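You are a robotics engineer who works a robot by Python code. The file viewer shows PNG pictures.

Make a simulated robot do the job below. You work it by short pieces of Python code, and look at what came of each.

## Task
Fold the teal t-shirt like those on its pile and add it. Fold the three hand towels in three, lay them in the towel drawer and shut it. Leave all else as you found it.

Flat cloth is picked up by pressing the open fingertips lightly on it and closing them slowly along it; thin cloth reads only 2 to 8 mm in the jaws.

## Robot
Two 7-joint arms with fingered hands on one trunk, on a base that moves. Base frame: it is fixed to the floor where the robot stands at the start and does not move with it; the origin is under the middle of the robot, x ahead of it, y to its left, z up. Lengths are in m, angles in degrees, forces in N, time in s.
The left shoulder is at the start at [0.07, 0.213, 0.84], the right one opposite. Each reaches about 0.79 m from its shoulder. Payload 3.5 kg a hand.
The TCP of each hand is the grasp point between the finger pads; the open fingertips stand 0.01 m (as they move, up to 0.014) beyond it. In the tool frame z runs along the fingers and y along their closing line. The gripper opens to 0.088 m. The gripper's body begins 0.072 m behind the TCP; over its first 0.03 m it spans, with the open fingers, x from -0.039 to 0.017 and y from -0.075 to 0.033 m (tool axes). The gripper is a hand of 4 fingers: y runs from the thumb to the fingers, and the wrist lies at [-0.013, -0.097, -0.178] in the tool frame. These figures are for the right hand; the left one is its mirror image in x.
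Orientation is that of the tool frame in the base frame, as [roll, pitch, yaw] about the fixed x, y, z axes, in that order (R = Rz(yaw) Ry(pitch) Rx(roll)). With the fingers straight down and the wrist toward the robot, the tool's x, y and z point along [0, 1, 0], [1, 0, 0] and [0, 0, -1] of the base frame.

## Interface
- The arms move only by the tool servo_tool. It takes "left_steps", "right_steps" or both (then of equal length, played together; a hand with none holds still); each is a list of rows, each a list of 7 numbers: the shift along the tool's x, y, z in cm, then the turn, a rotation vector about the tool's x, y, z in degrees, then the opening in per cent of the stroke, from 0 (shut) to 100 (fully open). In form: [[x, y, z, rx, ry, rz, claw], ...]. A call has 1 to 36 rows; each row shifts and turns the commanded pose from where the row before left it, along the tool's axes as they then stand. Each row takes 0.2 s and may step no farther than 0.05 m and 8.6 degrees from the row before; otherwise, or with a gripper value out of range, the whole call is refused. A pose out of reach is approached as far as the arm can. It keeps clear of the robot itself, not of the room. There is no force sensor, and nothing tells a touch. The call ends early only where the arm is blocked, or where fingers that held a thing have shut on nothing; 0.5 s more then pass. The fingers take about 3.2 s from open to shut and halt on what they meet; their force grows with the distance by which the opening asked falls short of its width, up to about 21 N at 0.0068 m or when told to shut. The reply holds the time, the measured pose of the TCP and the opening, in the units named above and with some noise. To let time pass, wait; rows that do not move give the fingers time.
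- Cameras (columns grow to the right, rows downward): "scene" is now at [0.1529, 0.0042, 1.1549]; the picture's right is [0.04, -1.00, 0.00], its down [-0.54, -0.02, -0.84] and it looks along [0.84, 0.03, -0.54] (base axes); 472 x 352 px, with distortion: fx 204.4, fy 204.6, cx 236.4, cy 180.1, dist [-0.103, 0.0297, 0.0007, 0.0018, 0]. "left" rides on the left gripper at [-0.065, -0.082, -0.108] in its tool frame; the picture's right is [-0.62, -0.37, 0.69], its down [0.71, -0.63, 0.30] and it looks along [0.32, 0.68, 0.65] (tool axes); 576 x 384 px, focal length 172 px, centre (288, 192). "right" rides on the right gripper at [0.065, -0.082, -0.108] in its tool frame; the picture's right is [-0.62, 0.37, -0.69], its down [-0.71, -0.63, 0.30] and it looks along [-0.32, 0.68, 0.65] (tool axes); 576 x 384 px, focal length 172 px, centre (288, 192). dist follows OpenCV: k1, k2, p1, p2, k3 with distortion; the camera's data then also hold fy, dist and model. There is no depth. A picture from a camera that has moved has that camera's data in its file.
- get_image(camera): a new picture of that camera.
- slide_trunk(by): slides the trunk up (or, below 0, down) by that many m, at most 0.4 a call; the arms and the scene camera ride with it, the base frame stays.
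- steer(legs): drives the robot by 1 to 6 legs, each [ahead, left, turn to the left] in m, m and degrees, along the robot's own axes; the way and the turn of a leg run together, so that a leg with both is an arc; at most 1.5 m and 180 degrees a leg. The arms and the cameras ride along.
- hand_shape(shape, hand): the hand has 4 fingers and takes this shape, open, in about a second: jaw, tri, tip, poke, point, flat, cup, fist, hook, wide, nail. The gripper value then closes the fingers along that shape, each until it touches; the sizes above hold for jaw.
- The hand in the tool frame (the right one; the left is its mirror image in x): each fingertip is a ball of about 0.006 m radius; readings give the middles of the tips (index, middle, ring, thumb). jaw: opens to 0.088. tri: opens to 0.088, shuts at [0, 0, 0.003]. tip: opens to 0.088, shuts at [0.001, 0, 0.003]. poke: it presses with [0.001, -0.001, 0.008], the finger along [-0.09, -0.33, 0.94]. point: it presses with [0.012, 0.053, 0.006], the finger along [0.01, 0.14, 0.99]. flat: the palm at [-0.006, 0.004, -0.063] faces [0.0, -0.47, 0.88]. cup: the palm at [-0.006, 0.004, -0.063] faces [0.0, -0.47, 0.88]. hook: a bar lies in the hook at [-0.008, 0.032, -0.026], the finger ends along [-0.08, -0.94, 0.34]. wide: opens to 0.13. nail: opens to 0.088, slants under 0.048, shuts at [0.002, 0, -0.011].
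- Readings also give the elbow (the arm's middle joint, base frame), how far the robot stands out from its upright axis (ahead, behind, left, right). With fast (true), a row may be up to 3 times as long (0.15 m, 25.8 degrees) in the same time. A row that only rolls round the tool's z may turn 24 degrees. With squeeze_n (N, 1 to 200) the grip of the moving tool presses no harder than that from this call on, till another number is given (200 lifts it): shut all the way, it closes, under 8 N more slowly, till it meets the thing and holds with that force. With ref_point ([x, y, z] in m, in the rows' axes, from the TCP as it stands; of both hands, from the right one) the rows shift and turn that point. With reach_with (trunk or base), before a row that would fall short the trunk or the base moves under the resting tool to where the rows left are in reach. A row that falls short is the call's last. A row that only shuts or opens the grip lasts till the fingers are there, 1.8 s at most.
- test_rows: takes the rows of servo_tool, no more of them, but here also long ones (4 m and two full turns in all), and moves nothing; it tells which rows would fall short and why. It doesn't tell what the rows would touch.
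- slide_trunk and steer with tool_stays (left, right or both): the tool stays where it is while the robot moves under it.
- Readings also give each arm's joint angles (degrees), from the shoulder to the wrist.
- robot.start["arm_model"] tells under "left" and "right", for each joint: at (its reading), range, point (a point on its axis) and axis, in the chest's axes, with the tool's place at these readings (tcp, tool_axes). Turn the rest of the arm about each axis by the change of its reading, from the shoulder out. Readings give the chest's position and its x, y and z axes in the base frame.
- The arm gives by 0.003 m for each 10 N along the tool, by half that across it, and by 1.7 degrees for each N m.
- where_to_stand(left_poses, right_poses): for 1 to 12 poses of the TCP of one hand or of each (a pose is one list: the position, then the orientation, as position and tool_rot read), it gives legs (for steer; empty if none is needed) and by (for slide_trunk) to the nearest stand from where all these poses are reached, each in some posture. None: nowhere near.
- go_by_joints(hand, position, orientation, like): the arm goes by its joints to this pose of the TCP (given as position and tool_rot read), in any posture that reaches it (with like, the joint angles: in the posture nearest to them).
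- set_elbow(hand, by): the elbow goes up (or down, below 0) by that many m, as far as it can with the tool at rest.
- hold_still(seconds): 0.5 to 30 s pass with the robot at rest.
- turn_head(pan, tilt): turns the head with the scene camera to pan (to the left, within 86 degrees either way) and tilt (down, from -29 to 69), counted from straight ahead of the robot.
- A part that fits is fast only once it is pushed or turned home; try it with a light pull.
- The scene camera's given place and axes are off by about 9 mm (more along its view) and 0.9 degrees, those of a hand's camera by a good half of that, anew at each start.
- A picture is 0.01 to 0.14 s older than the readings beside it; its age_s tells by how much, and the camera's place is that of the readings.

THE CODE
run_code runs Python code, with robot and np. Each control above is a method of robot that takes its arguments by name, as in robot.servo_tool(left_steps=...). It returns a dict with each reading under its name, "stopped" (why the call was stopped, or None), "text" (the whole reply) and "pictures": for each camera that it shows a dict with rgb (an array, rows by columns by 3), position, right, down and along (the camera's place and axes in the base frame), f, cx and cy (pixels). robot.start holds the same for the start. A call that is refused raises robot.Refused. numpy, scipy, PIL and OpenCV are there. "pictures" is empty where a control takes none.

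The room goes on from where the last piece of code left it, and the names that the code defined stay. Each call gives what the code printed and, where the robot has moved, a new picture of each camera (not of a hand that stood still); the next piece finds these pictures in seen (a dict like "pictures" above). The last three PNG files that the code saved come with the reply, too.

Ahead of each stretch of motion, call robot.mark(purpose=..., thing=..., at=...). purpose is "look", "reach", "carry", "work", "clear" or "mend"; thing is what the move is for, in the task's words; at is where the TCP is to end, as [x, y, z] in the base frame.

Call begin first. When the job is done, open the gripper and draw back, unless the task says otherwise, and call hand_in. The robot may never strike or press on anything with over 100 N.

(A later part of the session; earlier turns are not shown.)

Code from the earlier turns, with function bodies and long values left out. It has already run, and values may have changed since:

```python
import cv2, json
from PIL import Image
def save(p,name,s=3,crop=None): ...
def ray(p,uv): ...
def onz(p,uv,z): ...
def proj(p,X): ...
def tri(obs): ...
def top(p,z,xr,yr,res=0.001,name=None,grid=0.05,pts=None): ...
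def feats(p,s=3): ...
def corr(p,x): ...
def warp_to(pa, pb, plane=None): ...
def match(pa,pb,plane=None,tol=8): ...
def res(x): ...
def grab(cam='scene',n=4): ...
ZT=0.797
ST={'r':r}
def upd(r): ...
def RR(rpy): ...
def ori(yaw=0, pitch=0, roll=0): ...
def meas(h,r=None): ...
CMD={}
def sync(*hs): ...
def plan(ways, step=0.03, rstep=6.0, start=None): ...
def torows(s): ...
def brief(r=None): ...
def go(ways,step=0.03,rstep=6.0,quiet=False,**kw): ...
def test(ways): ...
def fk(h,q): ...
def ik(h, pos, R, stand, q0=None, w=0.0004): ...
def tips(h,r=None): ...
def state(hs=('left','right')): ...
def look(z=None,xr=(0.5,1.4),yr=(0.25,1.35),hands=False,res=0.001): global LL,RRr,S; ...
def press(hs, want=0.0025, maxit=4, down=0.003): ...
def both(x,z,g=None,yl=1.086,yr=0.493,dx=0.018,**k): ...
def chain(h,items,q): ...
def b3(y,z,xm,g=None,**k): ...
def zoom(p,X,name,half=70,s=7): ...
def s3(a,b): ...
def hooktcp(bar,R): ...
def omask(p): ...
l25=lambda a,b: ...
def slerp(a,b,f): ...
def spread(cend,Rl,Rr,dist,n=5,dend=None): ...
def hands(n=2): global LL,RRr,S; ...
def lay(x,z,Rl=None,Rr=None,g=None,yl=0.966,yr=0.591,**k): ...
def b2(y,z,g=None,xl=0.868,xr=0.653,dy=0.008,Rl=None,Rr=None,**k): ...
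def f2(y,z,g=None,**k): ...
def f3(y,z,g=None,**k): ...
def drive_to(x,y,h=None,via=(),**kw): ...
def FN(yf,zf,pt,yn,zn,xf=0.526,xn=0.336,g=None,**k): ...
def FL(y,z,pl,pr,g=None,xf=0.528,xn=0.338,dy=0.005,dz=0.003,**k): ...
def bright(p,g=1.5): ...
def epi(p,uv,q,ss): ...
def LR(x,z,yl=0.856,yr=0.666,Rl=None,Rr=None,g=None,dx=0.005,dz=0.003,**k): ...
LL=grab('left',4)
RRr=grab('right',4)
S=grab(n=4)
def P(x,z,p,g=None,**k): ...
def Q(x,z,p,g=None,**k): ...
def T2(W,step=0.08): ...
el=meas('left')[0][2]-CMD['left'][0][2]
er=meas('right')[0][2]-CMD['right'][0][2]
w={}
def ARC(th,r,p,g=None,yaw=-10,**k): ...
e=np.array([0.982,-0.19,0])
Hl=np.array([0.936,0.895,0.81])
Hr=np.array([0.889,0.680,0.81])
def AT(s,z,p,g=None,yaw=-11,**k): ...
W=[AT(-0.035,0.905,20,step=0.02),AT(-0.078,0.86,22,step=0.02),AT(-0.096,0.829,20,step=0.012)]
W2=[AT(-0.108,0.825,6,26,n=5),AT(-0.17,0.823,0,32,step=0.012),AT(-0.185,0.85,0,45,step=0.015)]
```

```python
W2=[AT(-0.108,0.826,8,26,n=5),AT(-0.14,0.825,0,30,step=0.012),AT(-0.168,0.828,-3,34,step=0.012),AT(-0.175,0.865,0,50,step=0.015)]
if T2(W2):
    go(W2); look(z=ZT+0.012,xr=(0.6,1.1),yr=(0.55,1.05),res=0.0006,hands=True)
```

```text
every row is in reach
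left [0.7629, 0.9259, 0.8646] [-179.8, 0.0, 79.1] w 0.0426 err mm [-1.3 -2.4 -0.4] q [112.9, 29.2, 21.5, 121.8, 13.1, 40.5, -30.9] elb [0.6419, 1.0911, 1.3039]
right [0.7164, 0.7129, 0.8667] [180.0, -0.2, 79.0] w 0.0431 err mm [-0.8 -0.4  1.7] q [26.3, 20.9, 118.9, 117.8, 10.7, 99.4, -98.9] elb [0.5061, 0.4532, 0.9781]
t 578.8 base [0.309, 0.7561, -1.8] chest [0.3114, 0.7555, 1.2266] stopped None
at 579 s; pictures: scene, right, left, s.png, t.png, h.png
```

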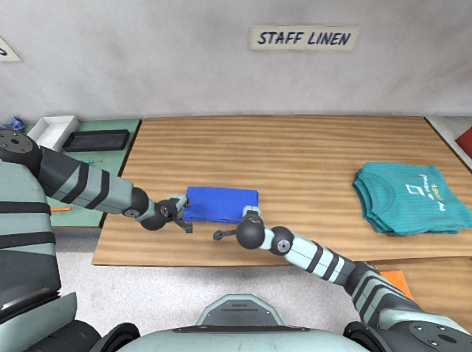

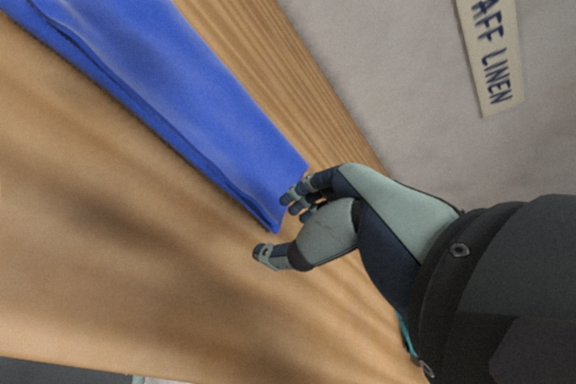

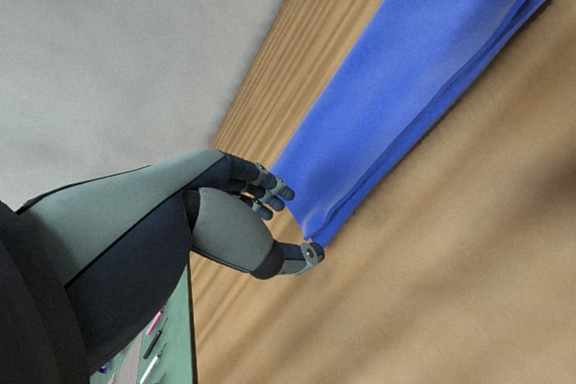

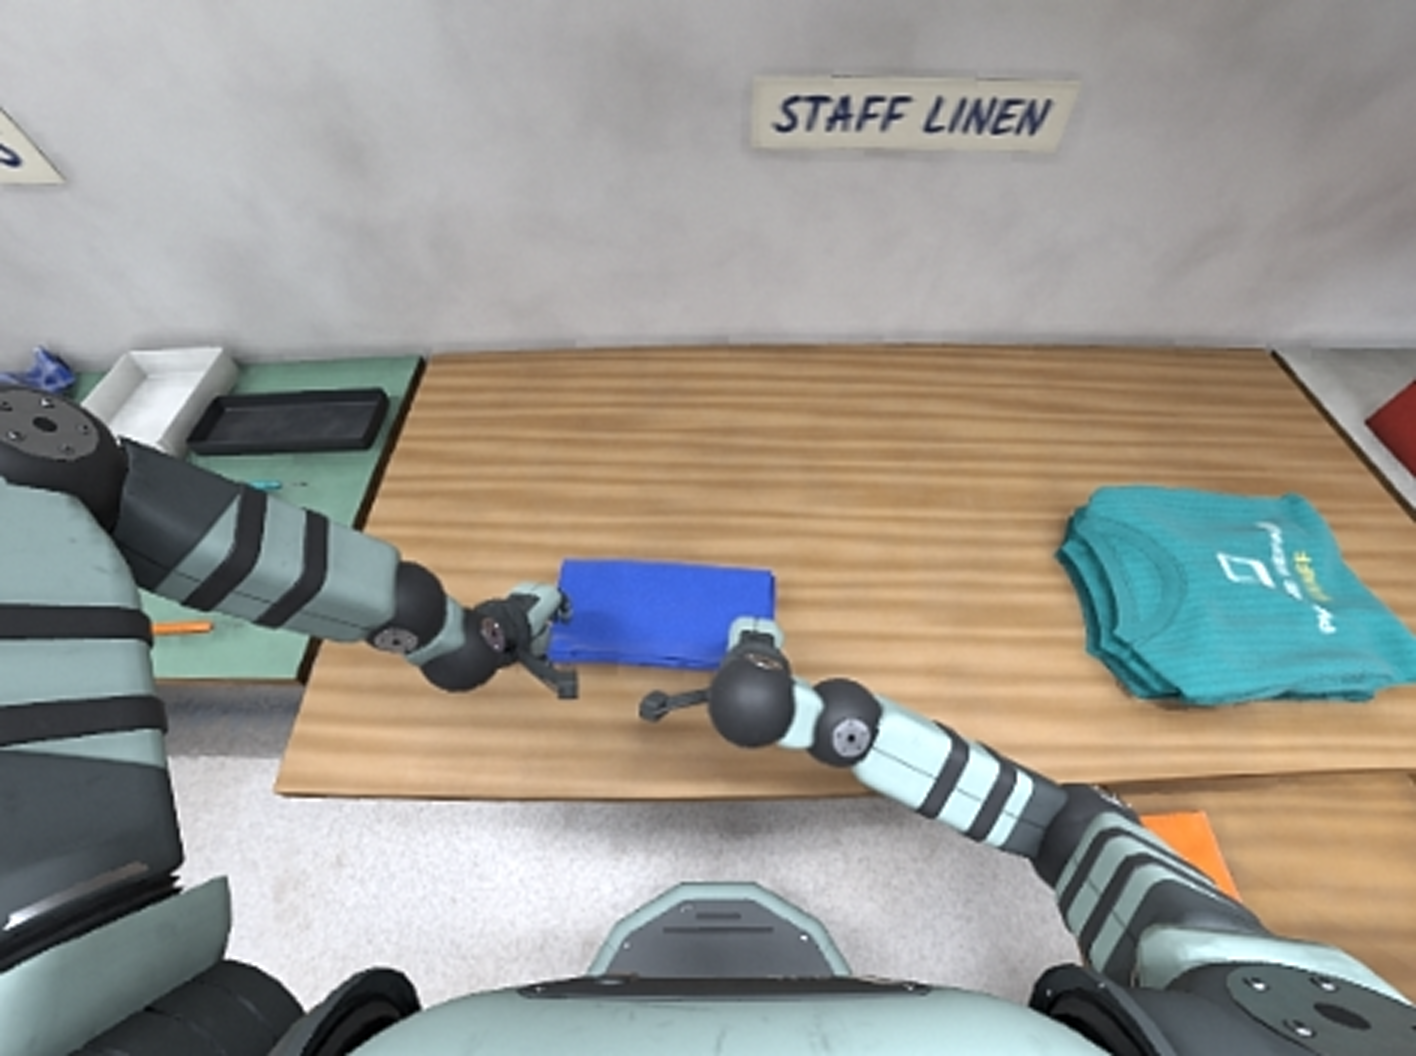

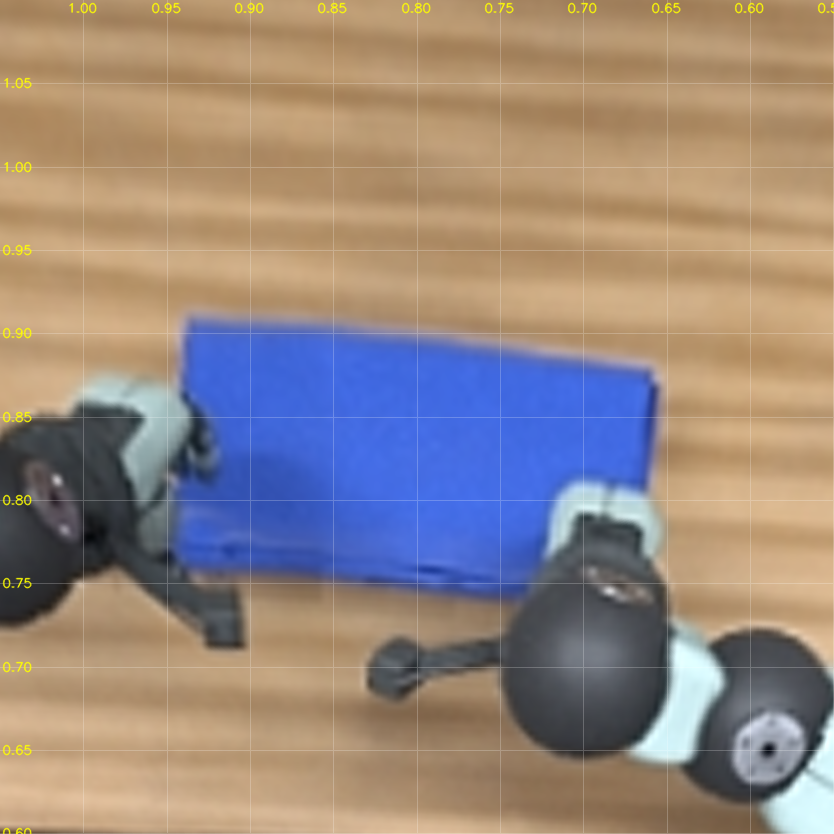

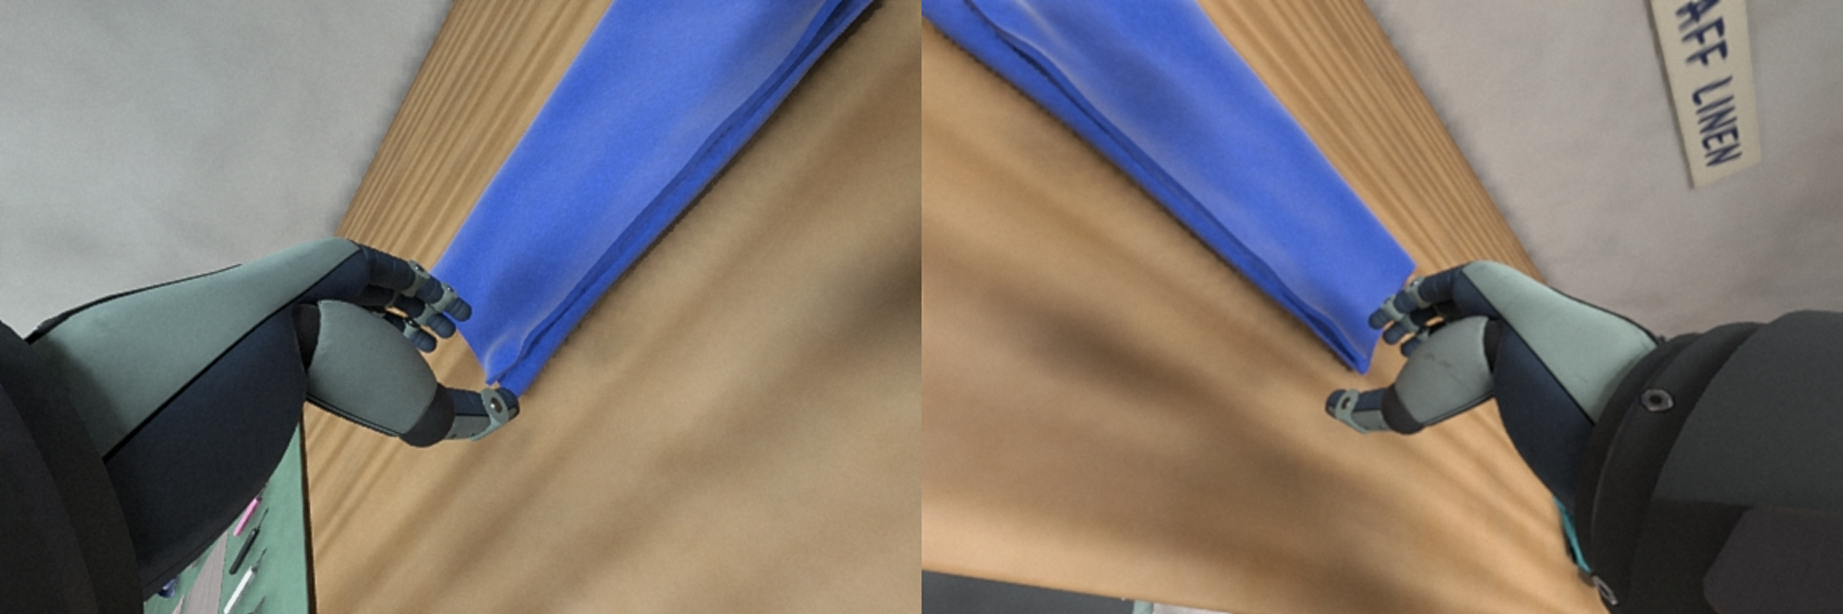

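```python
Rk=ori(-6,0,0)
pl=np.array([0.833,0.907]); pr=np.array([0.811,0.700])
robot.mark(purpose='reach',thing='blue hand towel',at=[0.811,0.70,0.815])
W=[dict(left=([*pl,0.85],Rk,90),right=([*pr,0.85],Rk,90),n=7),dict(left=([*pl,0.822],),right=([*pr,0.822],),step=0.015),dict(left=([*pl,0.8105],),right=([*pr,0.8115],),step=0.005)]
if T2(W):
    go(W,quiet=True); state(['left','right']); hands(2)
    Image.fromarray(np.hstack([top(LL,ZT+0.012,(0.7,0.95),(0.75,1.0),res=0.0004),top(RRr,ZT+0.012,(0.7,0.95),(0.6,0.85),res=0.0004)])).save('a.png')
```

```text
every row is in reach
left cmd z 0.8105 err [-0.8 -2.4  3.9] rot [-0.2  0.  -0.3] tipz [0.8119 0.8113 0.8144 0.8121] w 0.0776
right cmd z 0.8115 err [-0.5 -0.3  5.8] rot [-0.3  0.1  0.1] tipz [0.8132 0.8144 0.8171 0.8149] w 0.0798
at 582 s; pictures: scene, right, left, s.png, h.png, a.png
```

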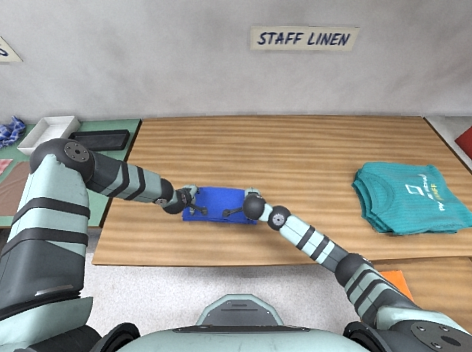

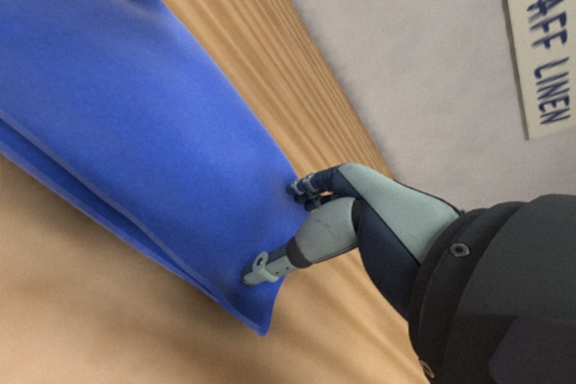

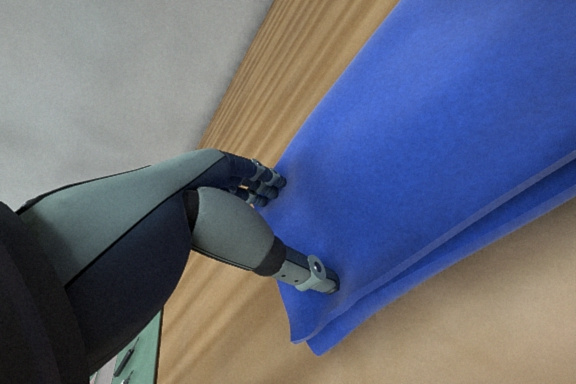

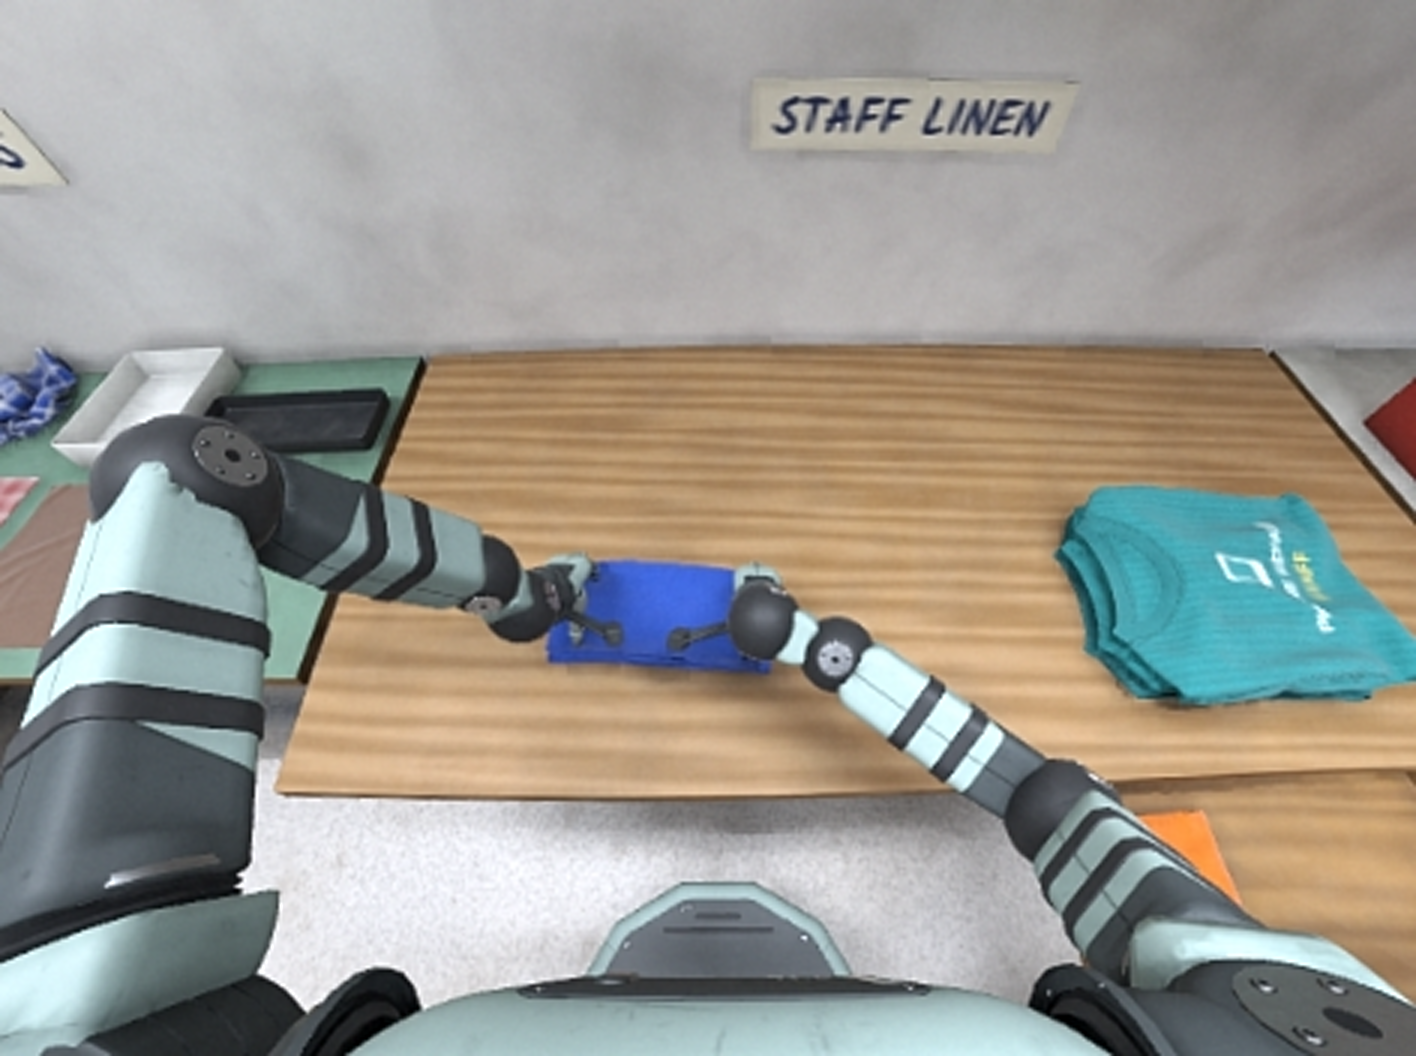

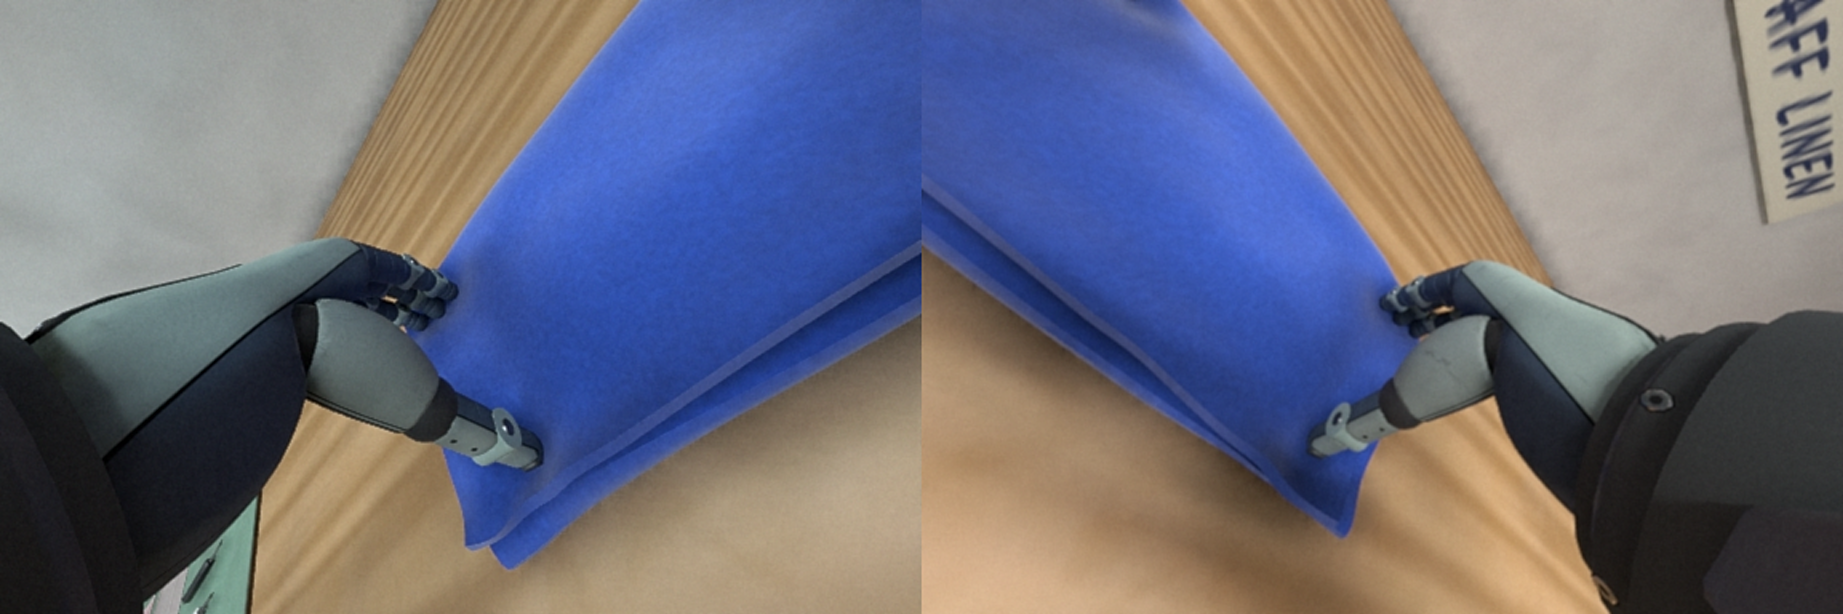

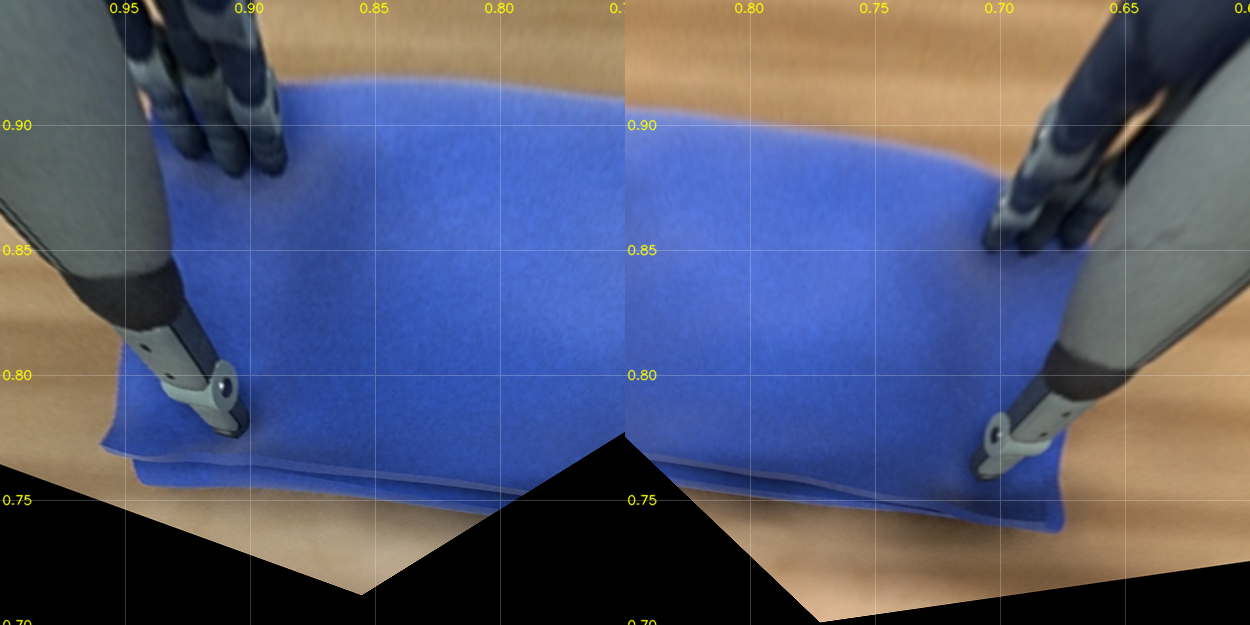

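```python
go([dict(left=(CMD['left'][0]+[0,0,0.0005],None,0),right=(CMD['right'][0]+[0,0,0.001],None,0),n=16),dict(left=(None,None,0),right=(None,None,0),n=2)],quiet=True)
state(['left','right'])
robot.mark(purpose='carry',thing='blue hand towel',at=[0.79,0.70,0.90])
go([dict(left=([0.828,0.908,0.84],),right=([0.808,0.699,0.839],),step=0.01),dict(left=([0.785,0.905,0.90],ori(-1.5,0,0)),right=([0.78,0.695,0.897],ori(-1.5,0,0)),step=0.02)])
hands(2)
```

```text
left cmd z 0.8110 err [ 0.1 -3.4  4.1] rot [-0.3 -0.1 -0.2] tipz [0.8124 0.8117 0.8141 0.8133] w 0.0151
right cmd z 0.8125 err [-0.5 -0.5  5.6] rot [-0.3  0.2  0. ] tipz [0.8151 0.8153 0.8164 0.8164] w 0.0134
left [0.7828, 0.9026, 0.9002] [-179.9, 0.0, 88.5] w 0.0129 err mm [-2.2 -2.4  0.2] q [116.4, 22.1, 30.9, 121.1, 34.2, 36.9, -4.8] elb [0.6491, 1.053, 1.328]
right [0.7784, 0.6946, 0.8992] [-179.9, -0.4, 88.4] w 0.0106 err mm [-1.6 -0.4  2.2] q [20.4, 12.4, 141.7, 113.4, 12.2, 92.5, -127.9] elb [0.492, 0.4901, 0.9609]
t 591.9 base [0.309, 0.7561, -1.8] chest [0.3109, 0.7551, 1.2263] stopped None
at 592 s; pictures: scene, right, left, s.png, h.png
```

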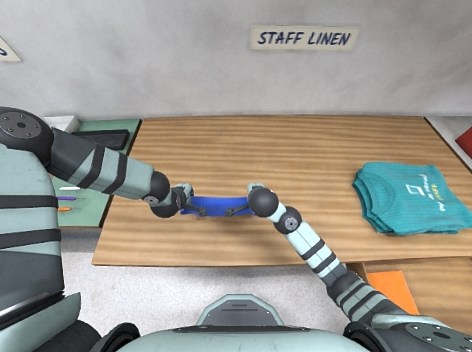

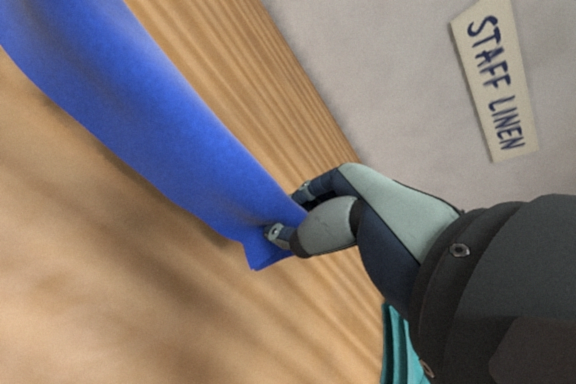

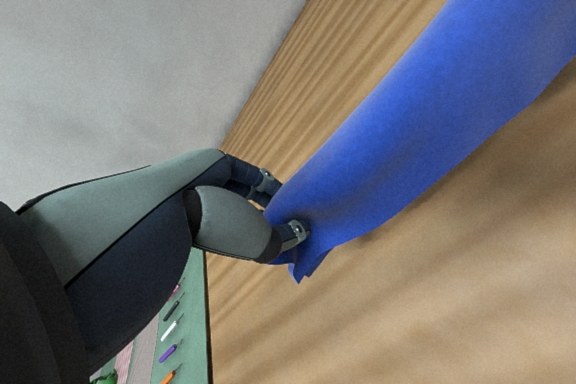

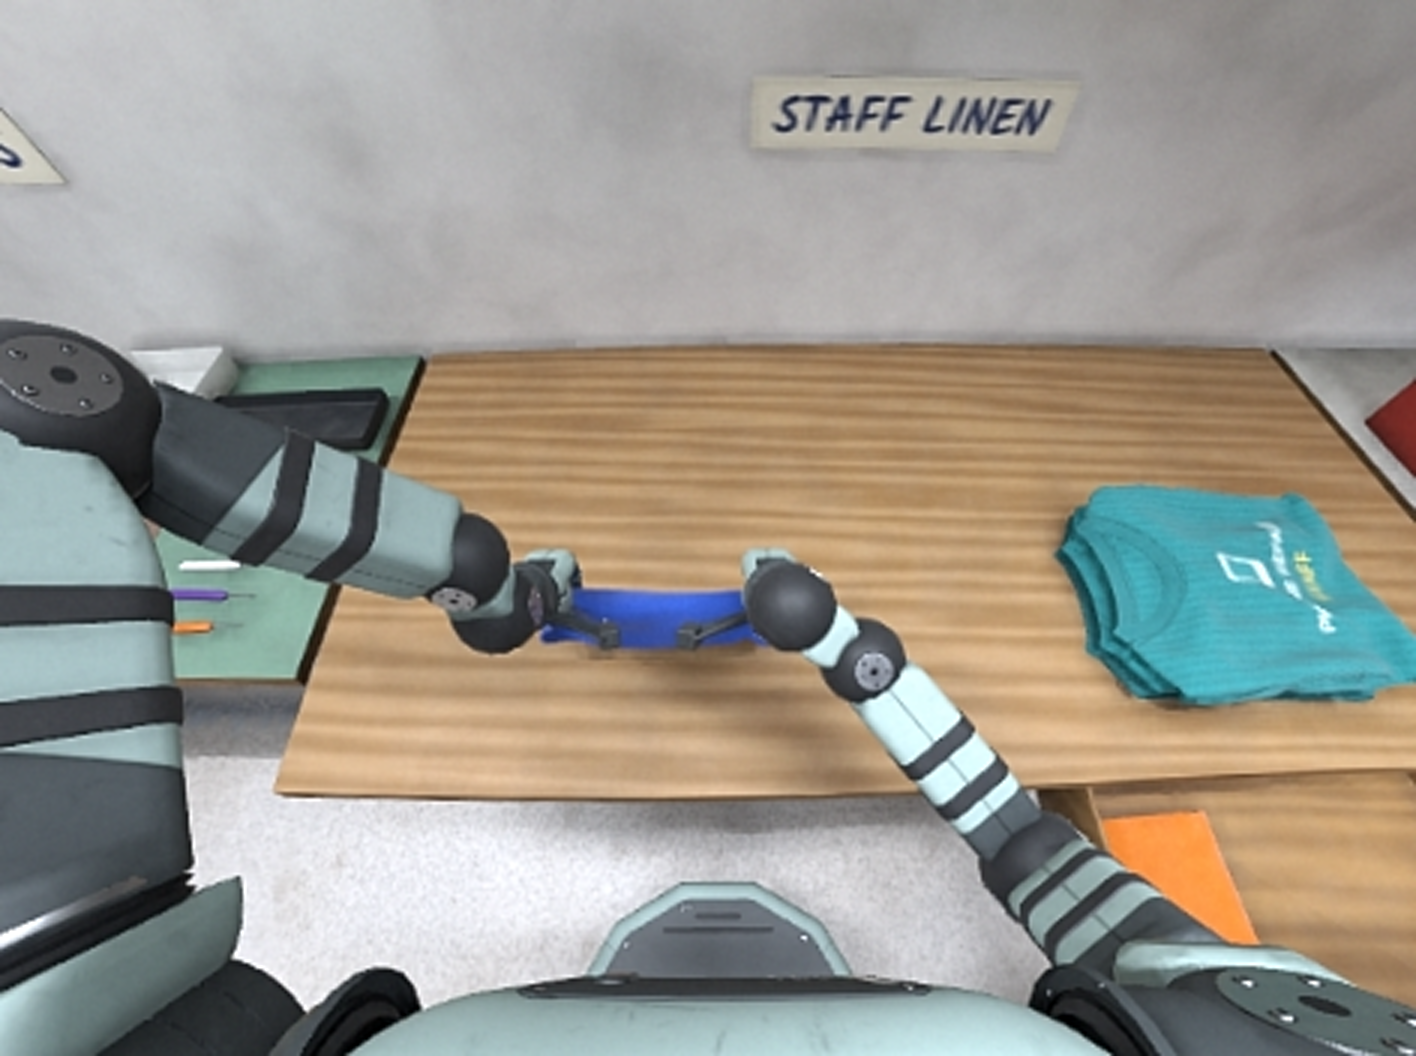

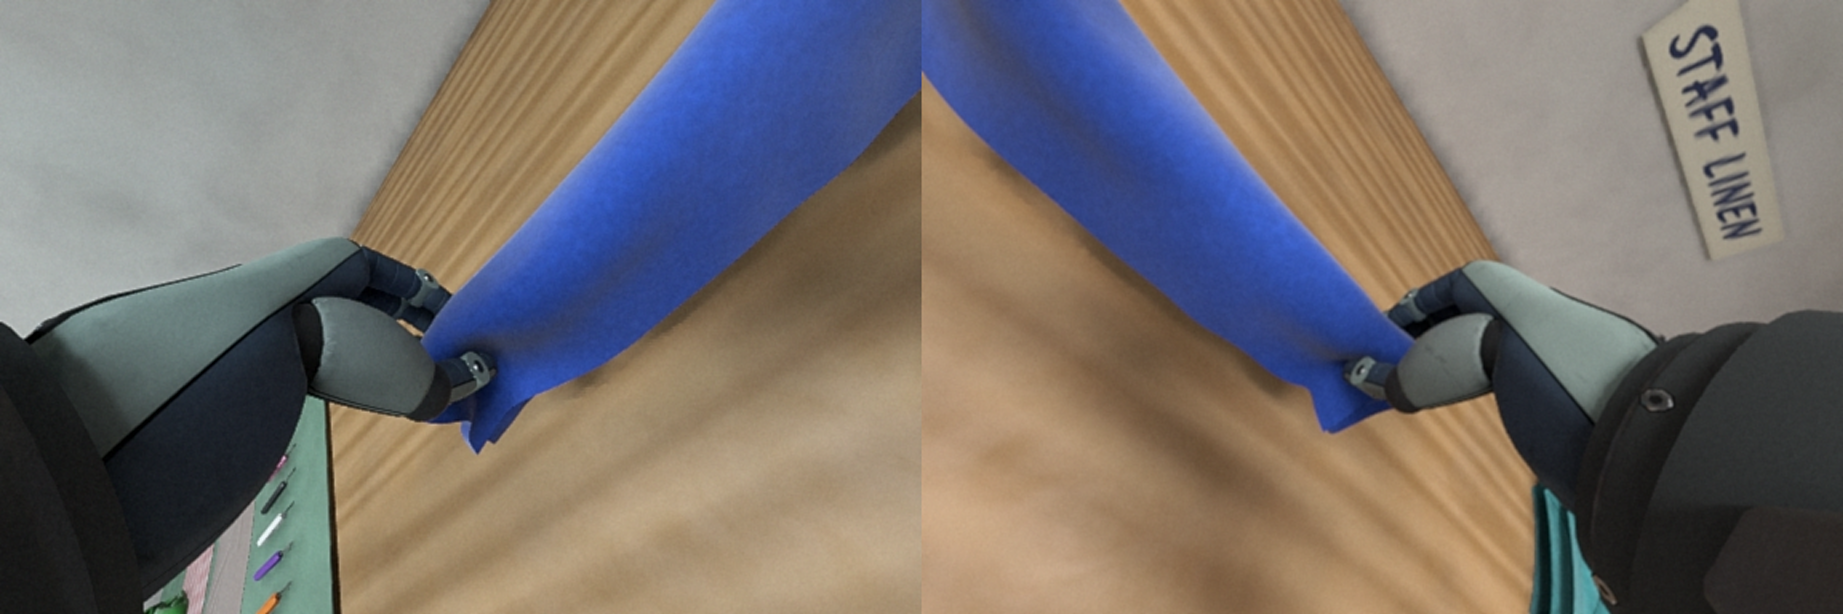

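```python
robot.mark(purpose='carry',thing='blue hand towel',at=[0.51,-0.185,0.66])
drive_to(0.035,-0.11,-1.4,via=[(0.05,0.56,-1.4)])
hands(2); print(ST['r']['text'][:1500])
```

```text
legs [[-0.253, -0.203, 0.4], [0.001, -0.67, 0.0]]
left [0.5057, 0.0519, 0.8992] [-179.8, 0.0, 88.7] w 0.0129 err mm [0. 0. 0.] q [116.3, 22.1, 30.8, 121.0, 34.2, 36.9, -4.9] elb [0.3719, 0.2009, 1.3279]
right [0.5017, -0.1562, 0.8994] [179.8, -0.2, 88.6] w 0.0106 err mm [0. 0. 0.] q [20.6, 12.8, 141.2, 113.6, 12.3, 92.4, -127.3] elb [0.216, -0.3651, 0.9611]
t 598.1 base [0.0271, -0.0986, -1.7] chest [0.0347, -0.097, 1.2263] stopped None
time: 598.1
left_position: [0.5057, 0.0519, 0.8992]
left_tool_rot: [-179.8, 0.0, 88.7]
left_gripper_width: 0.0129
left_shape: jaw
left_fingertips: [[-0.0059, 0.0128, 0.003], [0.0087, 0.0128, 0.0026], [0.0232, 0.0104, 0.0012], [-0.0015, -0.0092, 0.0018]]
left_joint angles: [116.3, 22.1, 30.8, 121.0, 34.2, 36.9, -4.9]
left_elbow: [0.3719, 0.2009, 1.3279]
right_position: [0.5017, -0.1562, 0.8994]
right_tool_rot: [179.8, -0.2, 88.6]
right_gripper_width: 0.0106
right_shape: jaw
right_fingertips: [[0.0029, 0.0132, 0.0027], [-0.0104, 0.0125, 0.0032], [-0.0242, 0.0093, 0.0008], [0.0002, -0.01, 0.0015]]
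right_joint angles: [20.6, 12.8, 141.2, 113.6, 12.3, 92.4, -127.3]
right_elbow: [0.216, -0.3651, 0.9611]
trunk travel left (down, up): [-0.79, 0.05]
robot x, y, heading: [0.0271, -0.0986, -1.7]
stands out: [0.52, 0.26, 0.38, 0.33]
chest position: [0.0347, -0.097, 1.2263]
chest axes: [[0.9995, -0.0319, -0.003], [0.0319, 0.9995, -0.0012], [0.0031, 0.0011, 1.0]]
head pan, tilt: [0.0, 55.0]
at 598 s; pictures: scene, right, left, s.png, h.png
```

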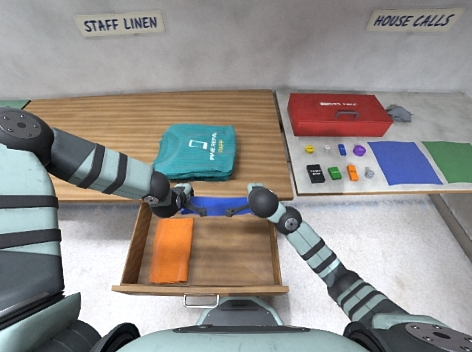

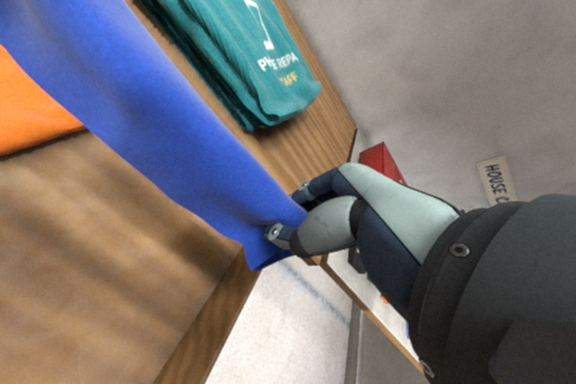

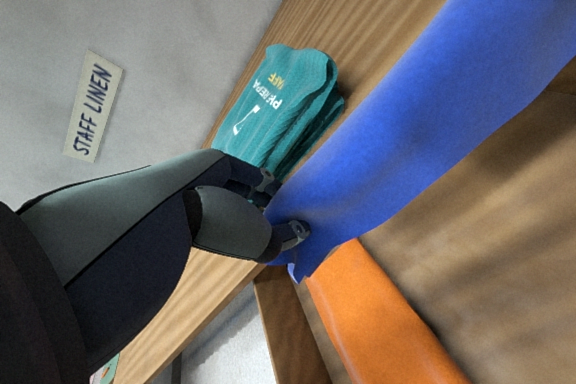

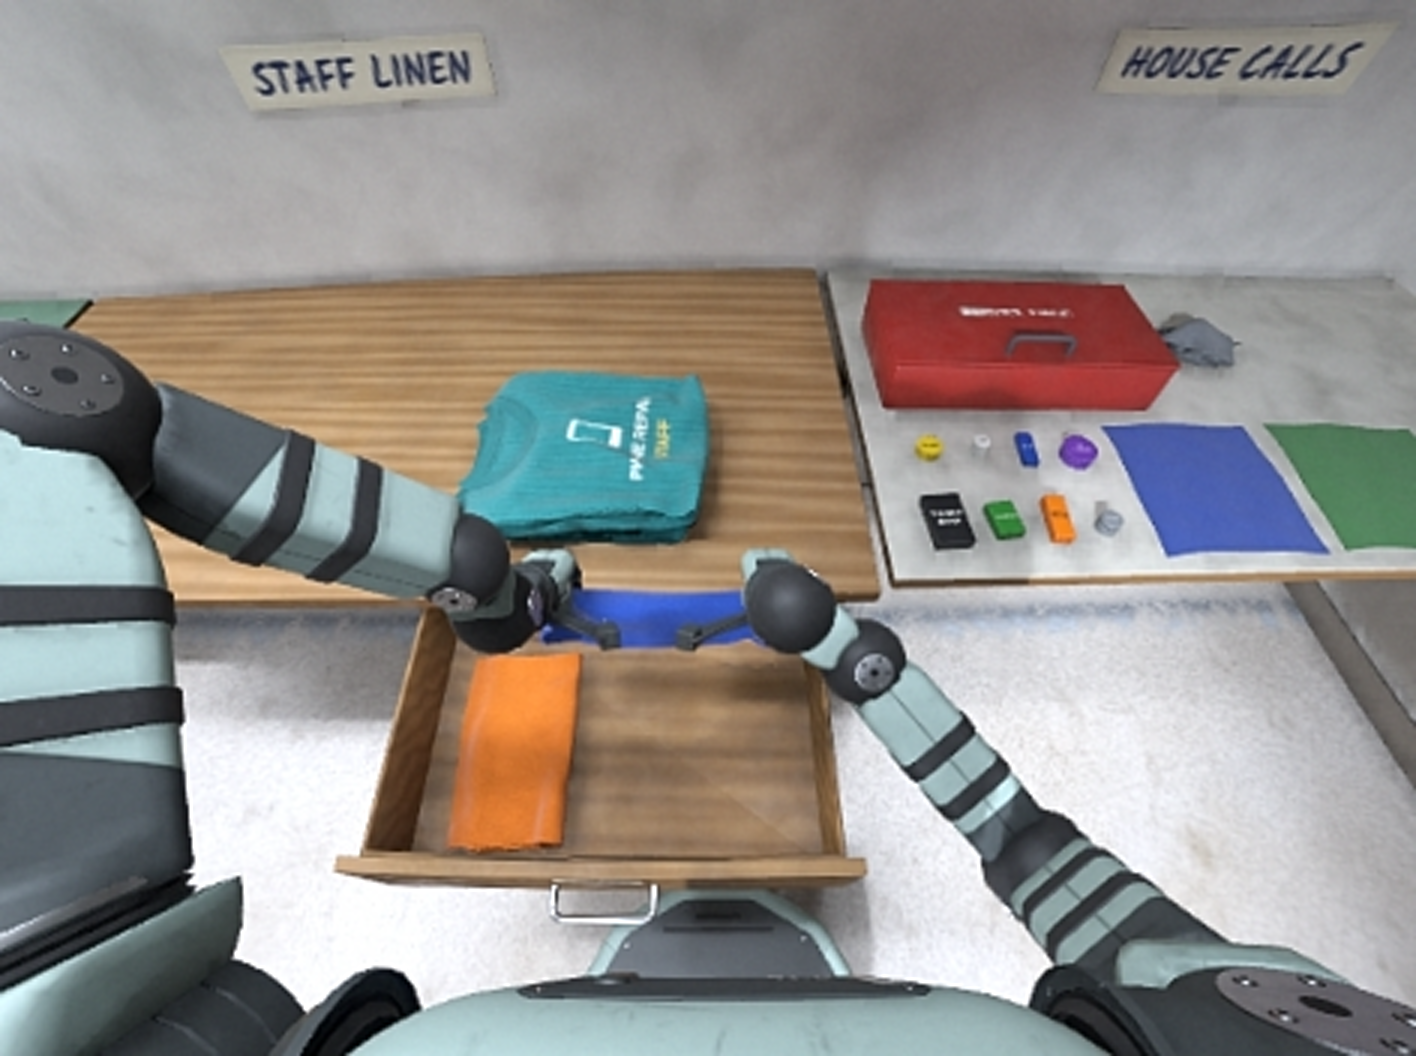

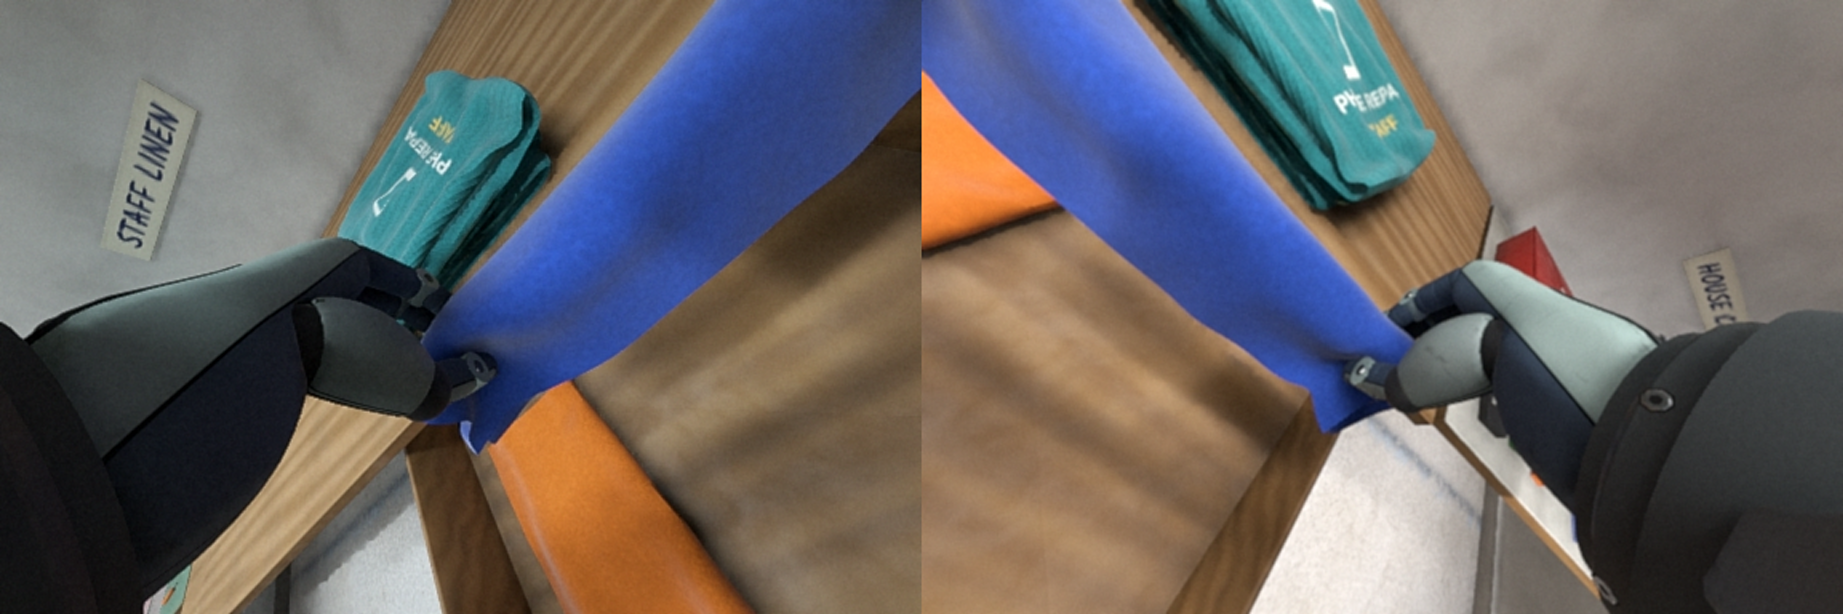

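```python
top(S,0.637,(0.2,0.7),(-0.35,0.4),res=0.0007,name='t.png');
print('wall R bottom',onz(S,(270,235),0.6345),onz(S,(274.5,283),0.6345),'wall top',onz(S,(281,283),0.76))
print('table edge',onz(S,(280,197.5),0.797),onz(S,(120,201),0.797))
Rd=ori(-1.5,0,0)
def DD(x,z,g=None,R=Rd,yc=-0.078,dz=0.0,**k): return dict(left=([x+0.0035,yc+0.105,z],R,g),right=([x-0.002,yc-0.104,z+dz],R,g),**k)
W=[DD(0.50,0.82),DD(0.505,0.71),DD(0.52,0.655)]
T2(W)
```

```text
wall R bottom [[ 0.4749 -0.2526  0.6345]] [[ 0.2796 -0.2461  0.6345]] wall top [[ 0.2626 -0.2468  0.76  ]]
table edge [[ 0.5687 -0.2836  0.797 ]] [[0.5784 0.3637 0.797 ]]
every row is in reach
at 598 s; pictures: scene, t.png
```

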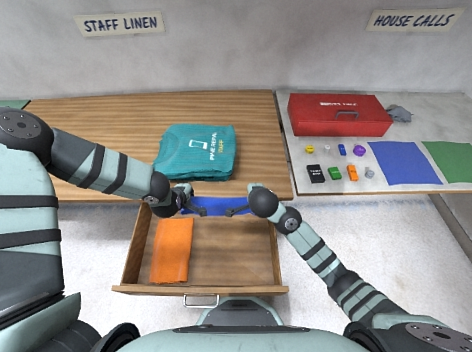

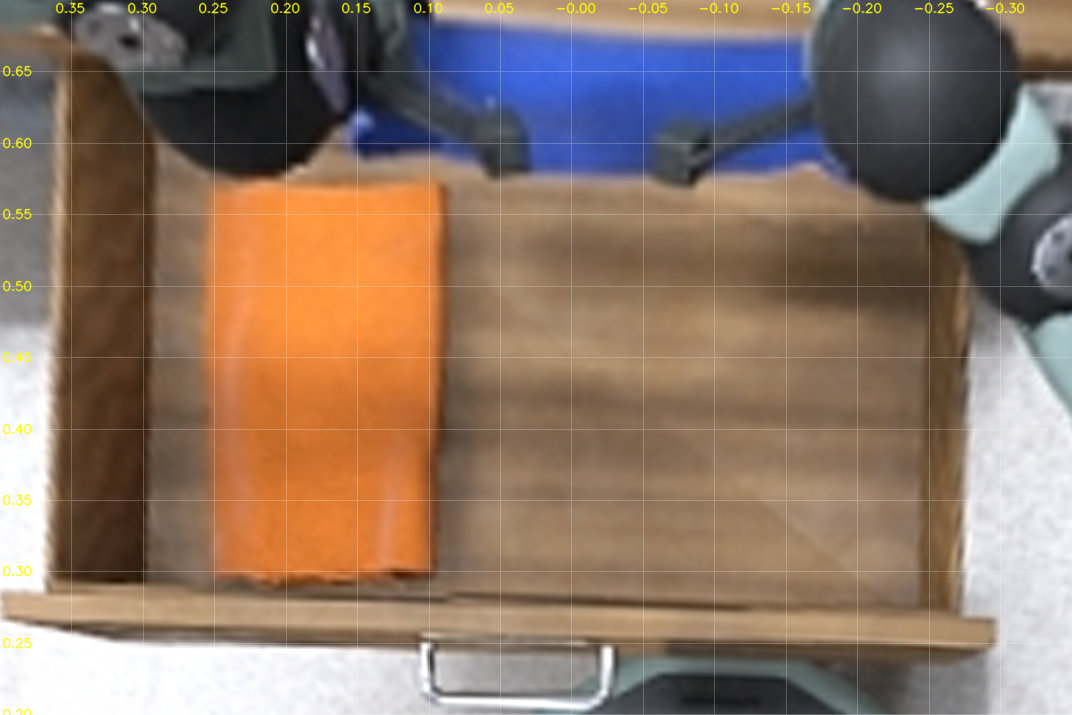

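```python
W=[DD(0.50,0.82),DD(0.505,0.73),DD(0.518,0.70,step=0.015),DD(0.520,0.672,step=0.008)]
go(W); hands(2); state(['left','right'])
```

```text
left [0.5227, 0.0251, 0.6726] [-179.9, -0.1, 88.4] w 0.0129 err mm [-0.8 -1.9  0.6] q [76.2, 6.8, 23.5, 77.1, 12.6, 38.0, -14.6] elb [0.3879, 0.1262, 1.1311]
right [0.5174, -0.1829, 0.6728] [179.8, -0.2, 88.6] w 0.0106 err mm [-0.6 -0.9  0.8] q [25.8, 18.2, 113.1, 72.3, -5.6, 50.6, -116.6] elb [0.2271, -0.385, 0.9721]
t 601.4 base [0.0271, -0.0988, -1.7] chest [0.0346, -0.0985, 1.2266] stopped None
left cmd z 0.6720 err [-0.8 -1.9  0.6] rot [0.1 0.1 0.1] tipz [0.6696 0.67   0.6714 0.6708] w 0.0129
right cmd z 0.6720 err [-0.6 -0.9  0.8] rot [-0.2  0.2 -0.1] tipz [0.6702 0.6696 0.6719 0.6713] w 0.0106
at 601 s; pictures: scene, right, left, s.png, h.png
```

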